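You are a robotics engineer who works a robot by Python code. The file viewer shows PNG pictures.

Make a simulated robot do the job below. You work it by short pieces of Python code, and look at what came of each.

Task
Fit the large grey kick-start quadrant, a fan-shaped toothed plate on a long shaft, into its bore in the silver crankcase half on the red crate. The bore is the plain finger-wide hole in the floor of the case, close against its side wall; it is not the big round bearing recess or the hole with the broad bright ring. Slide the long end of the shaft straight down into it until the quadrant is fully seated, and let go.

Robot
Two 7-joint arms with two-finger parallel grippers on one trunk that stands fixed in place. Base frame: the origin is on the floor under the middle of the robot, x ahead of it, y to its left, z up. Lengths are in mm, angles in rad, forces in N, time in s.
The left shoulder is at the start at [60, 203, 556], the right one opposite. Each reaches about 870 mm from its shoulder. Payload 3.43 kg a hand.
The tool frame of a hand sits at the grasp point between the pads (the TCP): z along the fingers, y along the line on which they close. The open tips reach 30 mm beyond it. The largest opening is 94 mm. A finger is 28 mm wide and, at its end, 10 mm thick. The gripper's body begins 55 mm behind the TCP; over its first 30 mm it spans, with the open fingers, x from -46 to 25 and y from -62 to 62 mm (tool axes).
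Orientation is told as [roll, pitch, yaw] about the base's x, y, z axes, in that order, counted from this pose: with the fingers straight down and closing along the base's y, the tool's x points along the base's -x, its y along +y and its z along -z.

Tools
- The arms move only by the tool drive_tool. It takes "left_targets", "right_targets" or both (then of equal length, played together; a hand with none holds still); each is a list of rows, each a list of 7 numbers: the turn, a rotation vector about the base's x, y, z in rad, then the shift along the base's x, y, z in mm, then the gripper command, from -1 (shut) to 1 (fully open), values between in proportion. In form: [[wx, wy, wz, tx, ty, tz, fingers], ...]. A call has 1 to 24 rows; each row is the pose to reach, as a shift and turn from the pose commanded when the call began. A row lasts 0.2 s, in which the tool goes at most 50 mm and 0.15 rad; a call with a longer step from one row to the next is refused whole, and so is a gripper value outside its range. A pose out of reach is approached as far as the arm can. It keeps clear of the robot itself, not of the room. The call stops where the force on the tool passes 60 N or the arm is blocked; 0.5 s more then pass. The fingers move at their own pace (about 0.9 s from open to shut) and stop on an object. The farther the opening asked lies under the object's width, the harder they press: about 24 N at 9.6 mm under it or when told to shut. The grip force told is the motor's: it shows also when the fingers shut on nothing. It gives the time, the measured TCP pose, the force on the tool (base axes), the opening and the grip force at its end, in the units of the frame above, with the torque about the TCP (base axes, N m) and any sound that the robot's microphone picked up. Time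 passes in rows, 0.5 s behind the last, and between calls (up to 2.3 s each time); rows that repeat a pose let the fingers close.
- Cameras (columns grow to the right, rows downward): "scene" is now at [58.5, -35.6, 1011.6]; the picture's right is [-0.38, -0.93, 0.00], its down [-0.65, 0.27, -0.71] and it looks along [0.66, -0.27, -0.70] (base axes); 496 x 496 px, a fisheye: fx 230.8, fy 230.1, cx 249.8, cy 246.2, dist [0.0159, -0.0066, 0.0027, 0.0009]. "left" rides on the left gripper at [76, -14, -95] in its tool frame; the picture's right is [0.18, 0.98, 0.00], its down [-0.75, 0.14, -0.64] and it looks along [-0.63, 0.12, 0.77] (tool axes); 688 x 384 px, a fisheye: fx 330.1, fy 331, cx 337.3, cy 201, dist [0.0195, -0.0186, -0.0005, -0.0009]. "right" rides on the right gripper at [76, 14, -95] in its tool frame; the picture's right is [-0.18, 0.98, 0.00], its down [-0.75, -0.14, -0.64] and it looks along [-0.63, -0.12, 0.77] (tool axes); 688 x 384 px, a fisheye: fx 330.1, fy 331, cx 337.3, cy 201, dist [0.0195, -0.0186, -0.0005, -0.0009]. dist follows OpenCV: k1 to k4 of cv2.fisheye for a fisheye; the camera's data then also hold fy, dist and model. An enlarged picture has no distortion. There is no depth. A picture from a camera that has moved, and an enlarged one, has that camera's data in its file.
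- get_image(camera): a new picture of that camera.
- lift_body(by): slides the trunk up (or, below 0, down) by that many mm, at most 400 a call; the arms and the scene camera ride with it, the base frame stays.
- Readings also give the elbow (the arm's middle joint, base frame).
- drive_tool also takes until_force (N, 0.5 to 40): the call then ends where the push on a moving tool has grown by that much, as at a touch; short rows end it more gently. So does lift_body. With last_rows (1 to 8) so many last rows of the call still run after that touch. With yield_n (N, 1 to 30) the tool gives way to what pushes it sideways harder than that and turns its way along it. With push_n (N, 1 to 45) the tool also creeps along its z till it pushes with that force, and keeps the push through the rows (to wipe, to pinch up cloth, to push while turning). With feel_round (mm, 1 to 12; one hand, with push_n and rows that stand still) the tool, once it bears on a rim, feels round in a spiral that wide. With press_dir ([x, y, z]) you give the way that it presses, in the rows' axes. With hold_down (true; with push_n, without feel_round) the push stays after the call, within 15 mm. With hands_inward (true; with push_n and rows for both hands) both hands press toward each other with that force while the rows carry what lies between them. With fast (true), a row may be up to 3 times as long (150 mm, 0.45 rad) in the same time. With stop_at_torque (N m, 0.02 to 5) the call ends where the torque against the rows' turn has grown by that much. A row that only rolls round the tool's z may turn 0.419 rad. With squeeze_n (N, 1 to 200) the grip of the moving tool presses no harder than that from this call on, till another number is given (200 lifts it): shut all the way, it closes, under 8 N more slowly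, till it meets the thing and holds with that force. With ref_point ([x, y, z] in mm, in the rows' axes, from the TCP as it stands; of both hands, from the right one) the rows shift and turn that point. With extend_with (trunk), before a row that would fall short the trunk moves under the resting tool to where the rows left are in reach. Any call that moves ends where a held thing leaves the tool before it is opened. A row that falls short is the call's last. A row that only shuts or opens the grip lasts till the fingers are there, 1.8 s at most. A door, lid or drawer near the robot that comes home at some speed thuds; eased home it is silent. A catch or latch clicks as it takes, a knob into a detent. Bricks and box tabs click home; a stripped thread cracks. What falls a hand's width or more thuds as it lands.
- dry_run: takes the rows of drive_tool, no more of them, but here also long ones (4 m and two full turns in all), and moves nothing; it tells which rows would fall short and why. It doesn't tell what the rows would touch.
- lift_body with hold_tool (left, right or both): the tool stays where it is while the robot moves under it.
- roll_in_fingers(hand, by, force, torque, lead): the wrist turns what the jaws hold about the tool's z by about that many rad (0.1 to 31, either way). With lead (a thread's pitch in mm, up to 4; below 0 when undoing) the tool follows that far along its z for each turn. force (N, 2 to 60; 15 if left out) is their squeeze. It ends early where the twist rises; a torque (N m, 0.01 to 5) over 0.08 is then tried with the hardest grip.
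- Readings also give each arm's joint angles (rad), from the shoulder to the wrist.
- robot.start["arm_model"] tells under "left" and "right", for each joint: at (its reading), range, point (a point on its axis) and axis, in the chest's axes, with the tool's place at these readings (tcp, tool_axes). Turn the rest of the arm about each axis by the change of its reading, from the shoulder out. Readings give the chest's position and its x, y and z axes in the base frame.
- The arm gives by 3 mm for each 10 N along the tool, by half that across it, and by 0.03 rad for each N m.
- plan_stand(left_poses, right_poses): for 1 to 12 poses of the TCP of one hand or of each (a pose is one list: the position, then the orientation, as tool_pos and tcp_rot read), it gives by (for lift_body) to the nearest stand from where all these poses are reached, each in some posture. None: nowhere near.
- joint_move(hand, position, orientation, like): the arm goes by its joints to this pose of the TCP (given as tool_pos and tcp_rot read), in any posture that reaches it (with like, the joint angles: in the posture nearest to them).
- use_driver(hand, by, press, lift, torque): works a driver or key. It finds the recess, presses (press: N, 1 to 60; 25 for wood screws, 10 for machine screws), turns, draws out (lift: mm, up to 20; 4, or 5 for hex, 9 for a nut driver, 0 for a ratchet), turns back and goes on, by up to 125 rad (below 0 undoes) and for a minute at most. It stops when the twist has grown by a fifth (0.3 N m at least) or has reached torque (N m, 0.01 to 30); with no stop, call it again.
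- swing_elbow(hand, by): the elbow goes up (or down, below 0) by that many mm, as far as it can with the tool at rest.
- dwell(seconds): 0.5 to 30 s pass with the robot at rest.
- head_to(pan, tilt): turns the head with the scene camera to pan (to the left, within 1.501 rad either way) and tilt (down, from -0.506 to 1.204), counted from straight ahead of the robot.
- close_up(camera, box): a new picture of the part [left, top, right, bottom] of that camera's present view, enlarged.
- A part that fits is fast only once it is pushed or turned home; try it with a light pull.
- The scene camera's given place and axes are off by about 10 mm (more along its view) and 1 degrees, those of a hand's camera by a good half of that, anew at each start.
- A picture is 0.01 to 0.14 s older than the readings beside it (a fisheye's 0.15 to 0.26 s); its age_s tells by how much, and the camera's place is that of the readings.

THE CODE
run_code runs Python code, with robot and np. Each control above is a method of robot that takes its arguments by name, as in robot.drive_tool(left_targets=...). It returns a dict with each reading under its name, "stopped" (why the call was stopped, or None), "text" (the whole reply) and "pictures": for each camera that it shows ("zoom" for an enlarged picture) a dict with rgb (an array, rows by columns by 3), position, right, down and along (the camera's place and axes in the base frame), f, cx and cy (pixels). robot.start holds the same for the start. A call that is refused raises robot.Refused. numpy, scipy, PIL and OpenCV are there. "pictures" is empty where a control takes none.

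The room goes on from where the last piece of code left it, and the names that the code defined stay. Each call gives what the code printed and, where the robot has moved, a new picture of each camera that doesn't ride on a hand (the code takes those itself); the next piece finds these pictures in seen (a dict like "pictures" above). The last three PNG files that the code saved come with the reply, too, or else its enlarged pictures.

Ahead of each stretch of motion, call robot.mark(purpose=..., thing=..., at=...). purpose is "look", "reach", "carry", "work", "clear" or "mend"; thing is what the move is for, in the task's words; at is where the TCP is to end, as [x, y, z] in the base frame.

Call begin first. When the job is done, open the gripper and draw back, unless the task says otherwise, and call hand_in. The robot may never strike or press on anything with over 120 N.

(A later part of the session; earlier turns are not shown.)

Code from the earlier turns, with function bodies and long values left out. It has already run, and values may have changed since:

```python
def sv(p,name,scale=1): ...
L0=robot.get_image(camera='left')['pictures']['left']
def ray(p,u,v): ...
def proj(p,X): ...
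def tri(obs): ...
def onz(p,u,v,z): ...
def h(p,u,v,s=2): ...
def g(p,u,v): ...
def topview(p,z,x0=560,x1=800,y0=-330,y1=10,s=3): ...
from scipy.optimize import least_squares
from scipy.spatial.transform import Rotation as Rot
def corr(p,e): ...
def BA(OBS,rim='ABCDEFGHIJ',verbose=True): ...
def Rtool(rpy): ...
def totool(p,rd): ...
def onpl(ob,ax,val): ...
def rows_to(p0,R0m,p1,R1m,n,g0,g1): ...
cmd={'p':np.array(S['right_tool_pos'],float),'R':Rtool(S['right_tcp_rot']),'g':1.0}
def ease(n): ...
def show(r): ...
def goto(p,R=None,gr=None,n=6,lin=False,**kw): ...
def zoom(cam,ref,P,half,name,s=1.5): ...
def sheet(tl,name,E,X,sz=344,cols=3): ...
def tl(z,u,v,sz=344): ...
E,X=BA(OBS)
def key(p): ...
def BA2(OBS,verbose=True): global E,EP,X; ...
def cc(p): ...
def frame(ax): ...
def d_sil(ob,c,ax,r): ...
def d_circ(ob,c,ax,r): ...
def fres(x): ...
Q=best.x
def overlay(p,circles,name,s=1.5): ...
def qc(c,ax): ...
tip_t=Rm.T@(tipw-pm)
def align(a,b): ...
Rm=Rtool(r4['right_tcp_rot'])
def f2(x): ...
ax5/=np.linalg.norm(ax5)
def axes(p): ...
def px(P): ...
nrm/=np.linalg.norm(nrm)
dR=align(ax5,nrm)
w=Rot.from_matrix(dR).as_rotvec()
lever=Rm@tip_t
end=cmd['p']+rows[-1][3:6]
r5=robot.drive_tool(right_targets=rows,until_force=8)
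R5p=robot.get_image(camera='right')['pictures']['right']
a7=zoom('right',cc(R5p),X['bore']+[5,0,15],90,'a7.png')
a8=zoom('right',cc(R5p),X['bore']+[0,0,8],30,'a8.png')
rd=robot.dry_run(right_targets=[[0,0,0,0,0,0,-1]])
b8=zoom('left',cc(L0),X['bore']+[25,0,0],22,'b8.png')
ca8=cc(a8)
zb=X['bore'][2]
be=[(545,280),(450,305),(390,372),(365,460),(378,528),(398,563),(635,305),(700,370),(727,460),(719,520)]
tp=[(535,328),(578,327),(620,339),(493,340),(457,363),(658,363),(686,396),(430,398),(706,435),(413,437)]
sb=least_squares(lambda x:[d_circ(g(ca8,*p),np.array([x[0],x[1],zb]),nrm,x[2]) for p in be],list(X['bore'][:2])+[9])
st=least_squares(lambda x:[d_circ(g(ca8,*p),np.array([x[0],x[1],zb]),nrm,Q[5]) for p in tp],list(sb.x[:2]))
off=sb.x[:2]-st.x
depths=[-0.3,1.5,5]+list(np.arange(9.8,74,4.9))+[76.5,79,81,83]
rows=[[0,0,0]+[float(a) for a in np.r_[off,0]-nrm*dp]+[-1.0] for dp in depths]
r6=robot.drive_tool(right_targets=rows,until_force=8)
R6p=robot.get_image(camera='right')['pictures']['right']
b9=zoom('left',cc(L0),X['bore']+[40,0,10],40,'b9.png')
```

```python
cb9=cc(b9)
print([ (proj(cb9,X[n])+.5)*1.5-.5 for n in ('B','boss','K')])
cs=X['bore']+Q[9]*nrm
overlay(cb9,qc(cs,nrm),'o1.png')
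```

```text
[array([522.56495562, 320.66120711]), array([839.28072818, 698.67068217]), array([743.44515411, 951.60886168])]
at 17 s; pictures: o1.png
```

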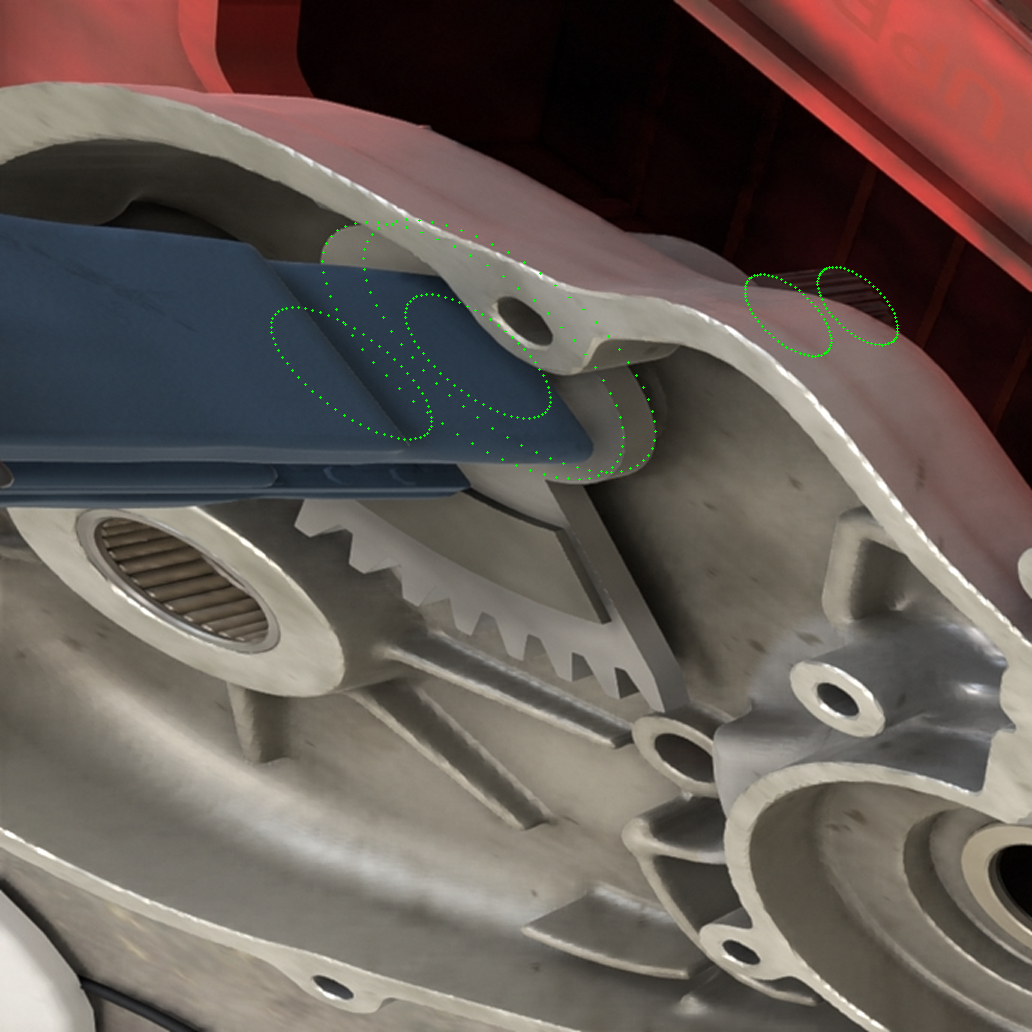

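```python
robot.mark(purpose='clear',thing='kick-start quadrant',at=[573.,-199.,430.])
g0=-0.36
path=[(0,0,0,g0),(0,0,6,g0),(0,0,20,g0),(0,0,42,g0),(-4,-4,68,-0.1),(-13,-13,95,0.25),(-25,-25,118,0.6),(-35,-35,133,0.9),(-40,-40,140,1.0)]
r7=robot.drive_tool(right_targets=[[0,0,0,x,y,z,gg] for x,y,z,gg in path]); show(r7)
b10=zoom('left',cc(L0),X['bore']+[40,0,10],40,None); overlay(cc(b10),qc(cs,nrm),'o1.png')
z9=robot.close_up(camera='scene',box=[180,220,262,302])['pictures']['zoom']; sv(z9,'z9.png',2)
R7p=robot.get_image(camera='right')['pictures']['right']; R7p['cam']='right'
a10=zoom('right',cc(R7p),X['bore']+[25,-20,5],80,'a10.png')
```

```text
None {'tool_pos': [571.5, -199.4, 429.0], 'tcp_rot': [-0.006, -0.21, 0.365], 'contact_force': [-0.3, 0.2, 0.0], 'torque': [-0.02, 0.05, 0.01], 'width': 93.9, 'grip_force': 0.1, 'joint angles': [0.185, 0.59, 0.295, 1.765, -0.698, 0.735, 0.159], 'elbow': [276.8, -323.2, 794.7]} [3.3, -0.8, 554.5] 20.2
at 20 s; pictures: scene, o1.png, z9.png, a10.png
```

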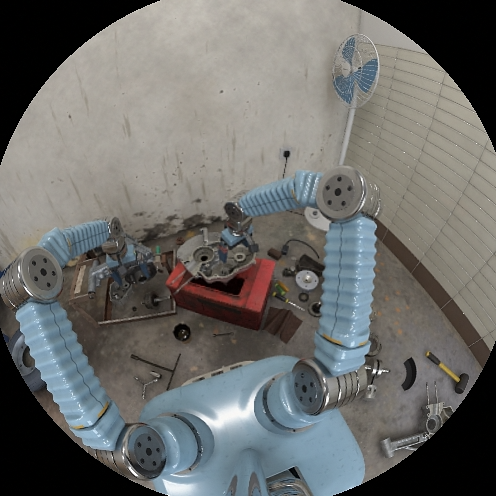

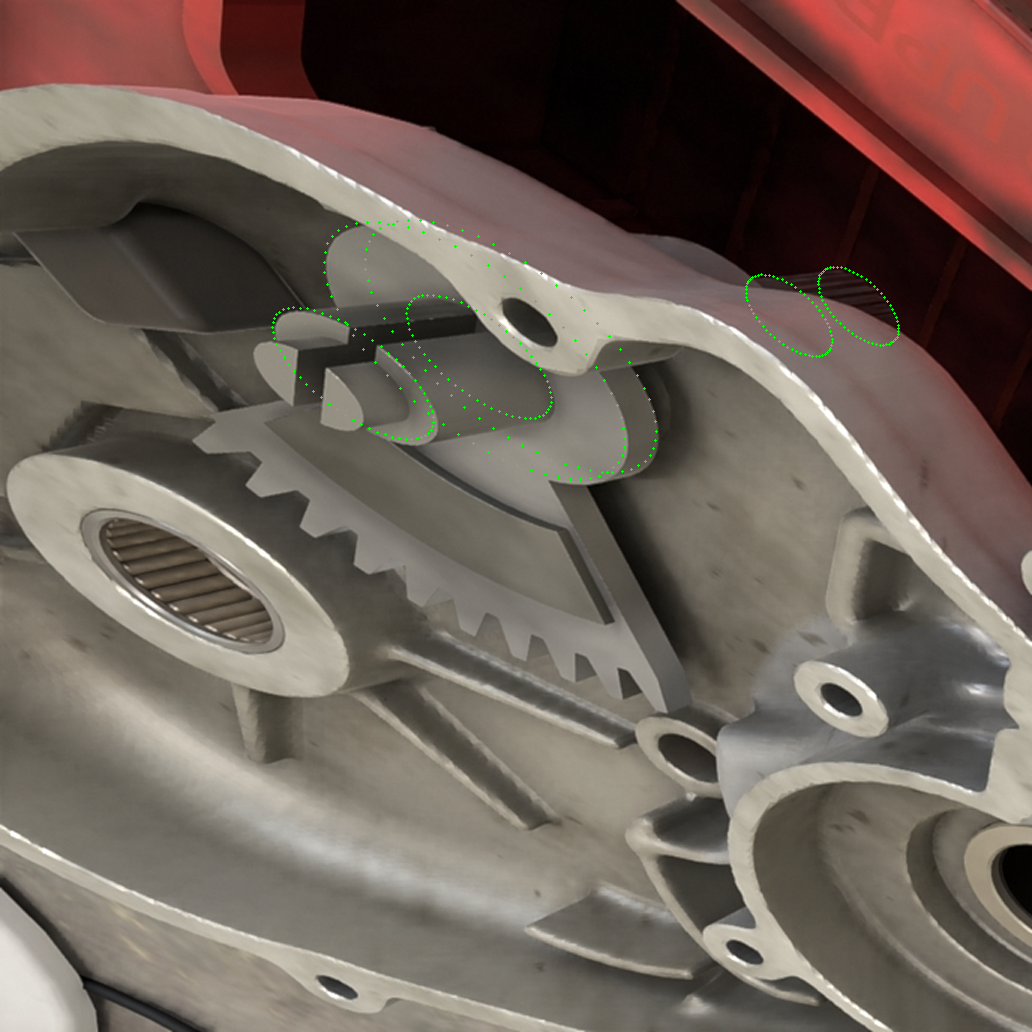

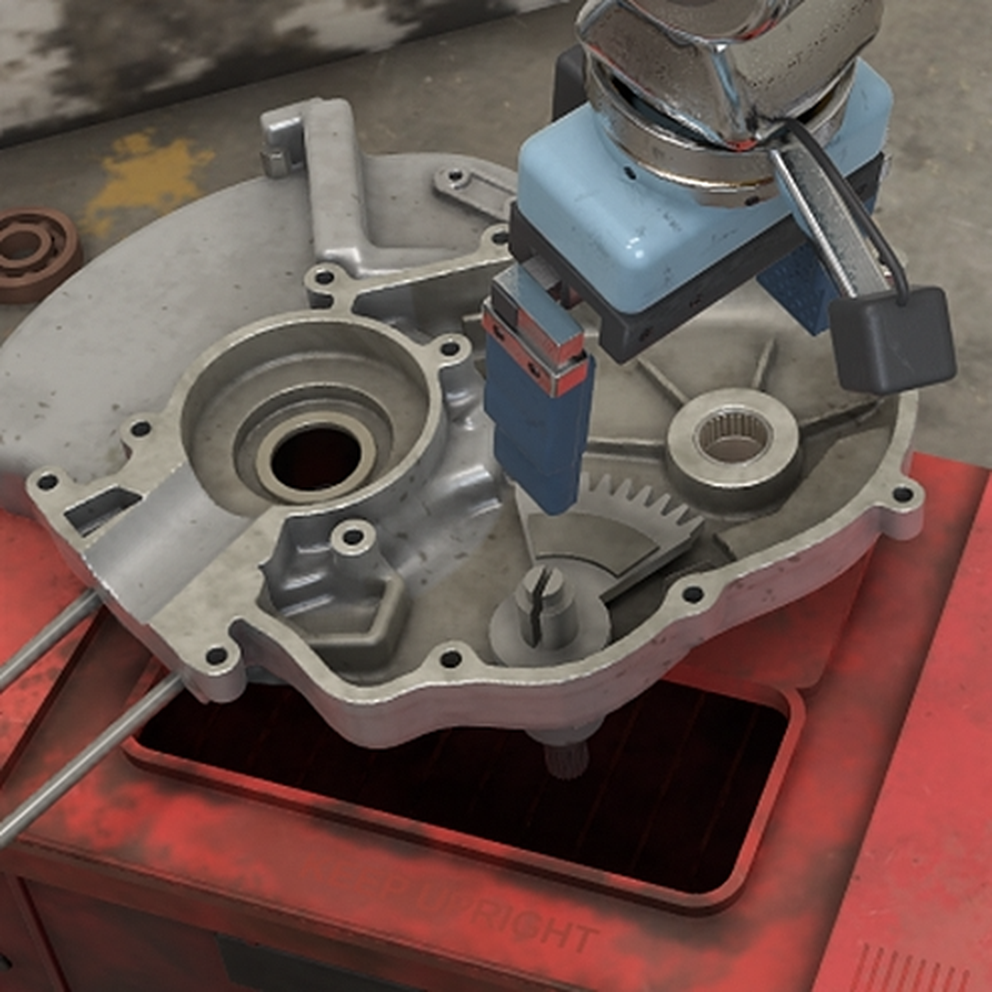

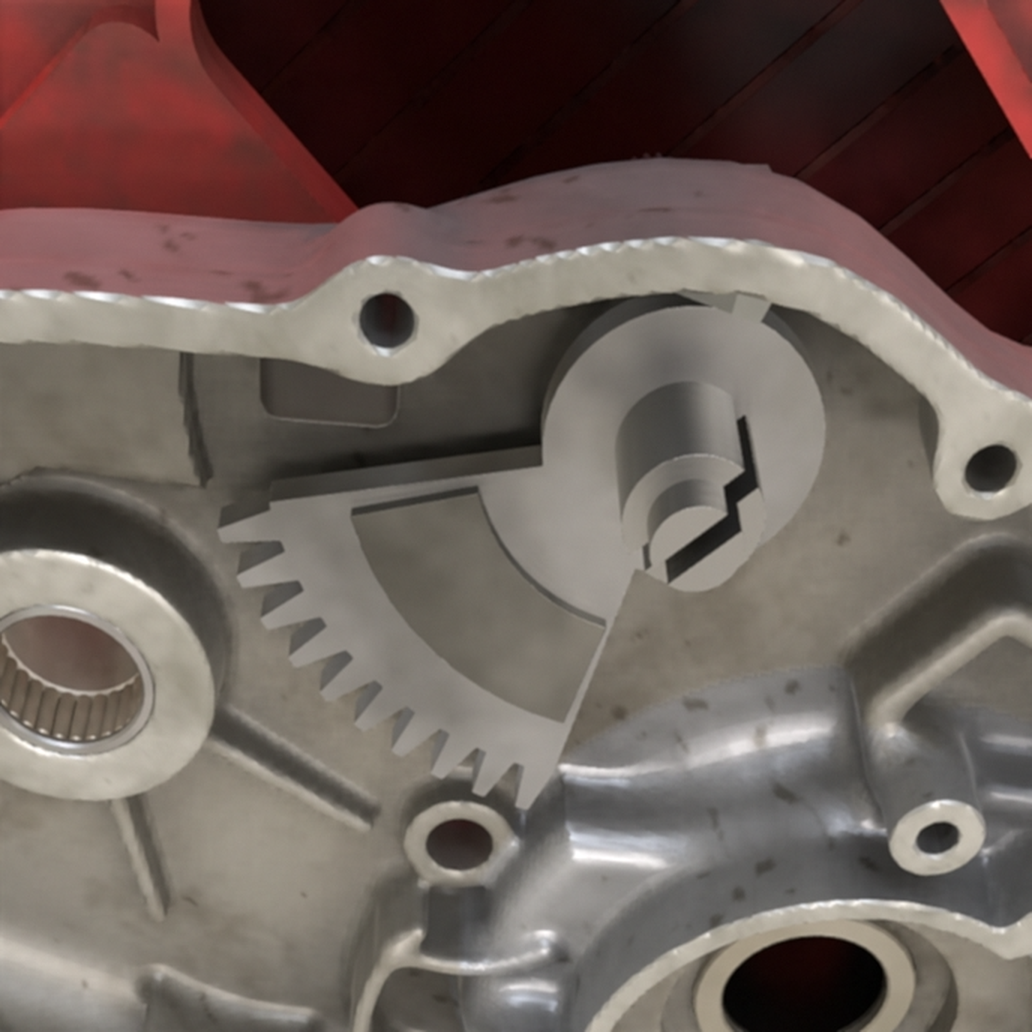

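Request:
hand_in()

```text
Handed in.
```

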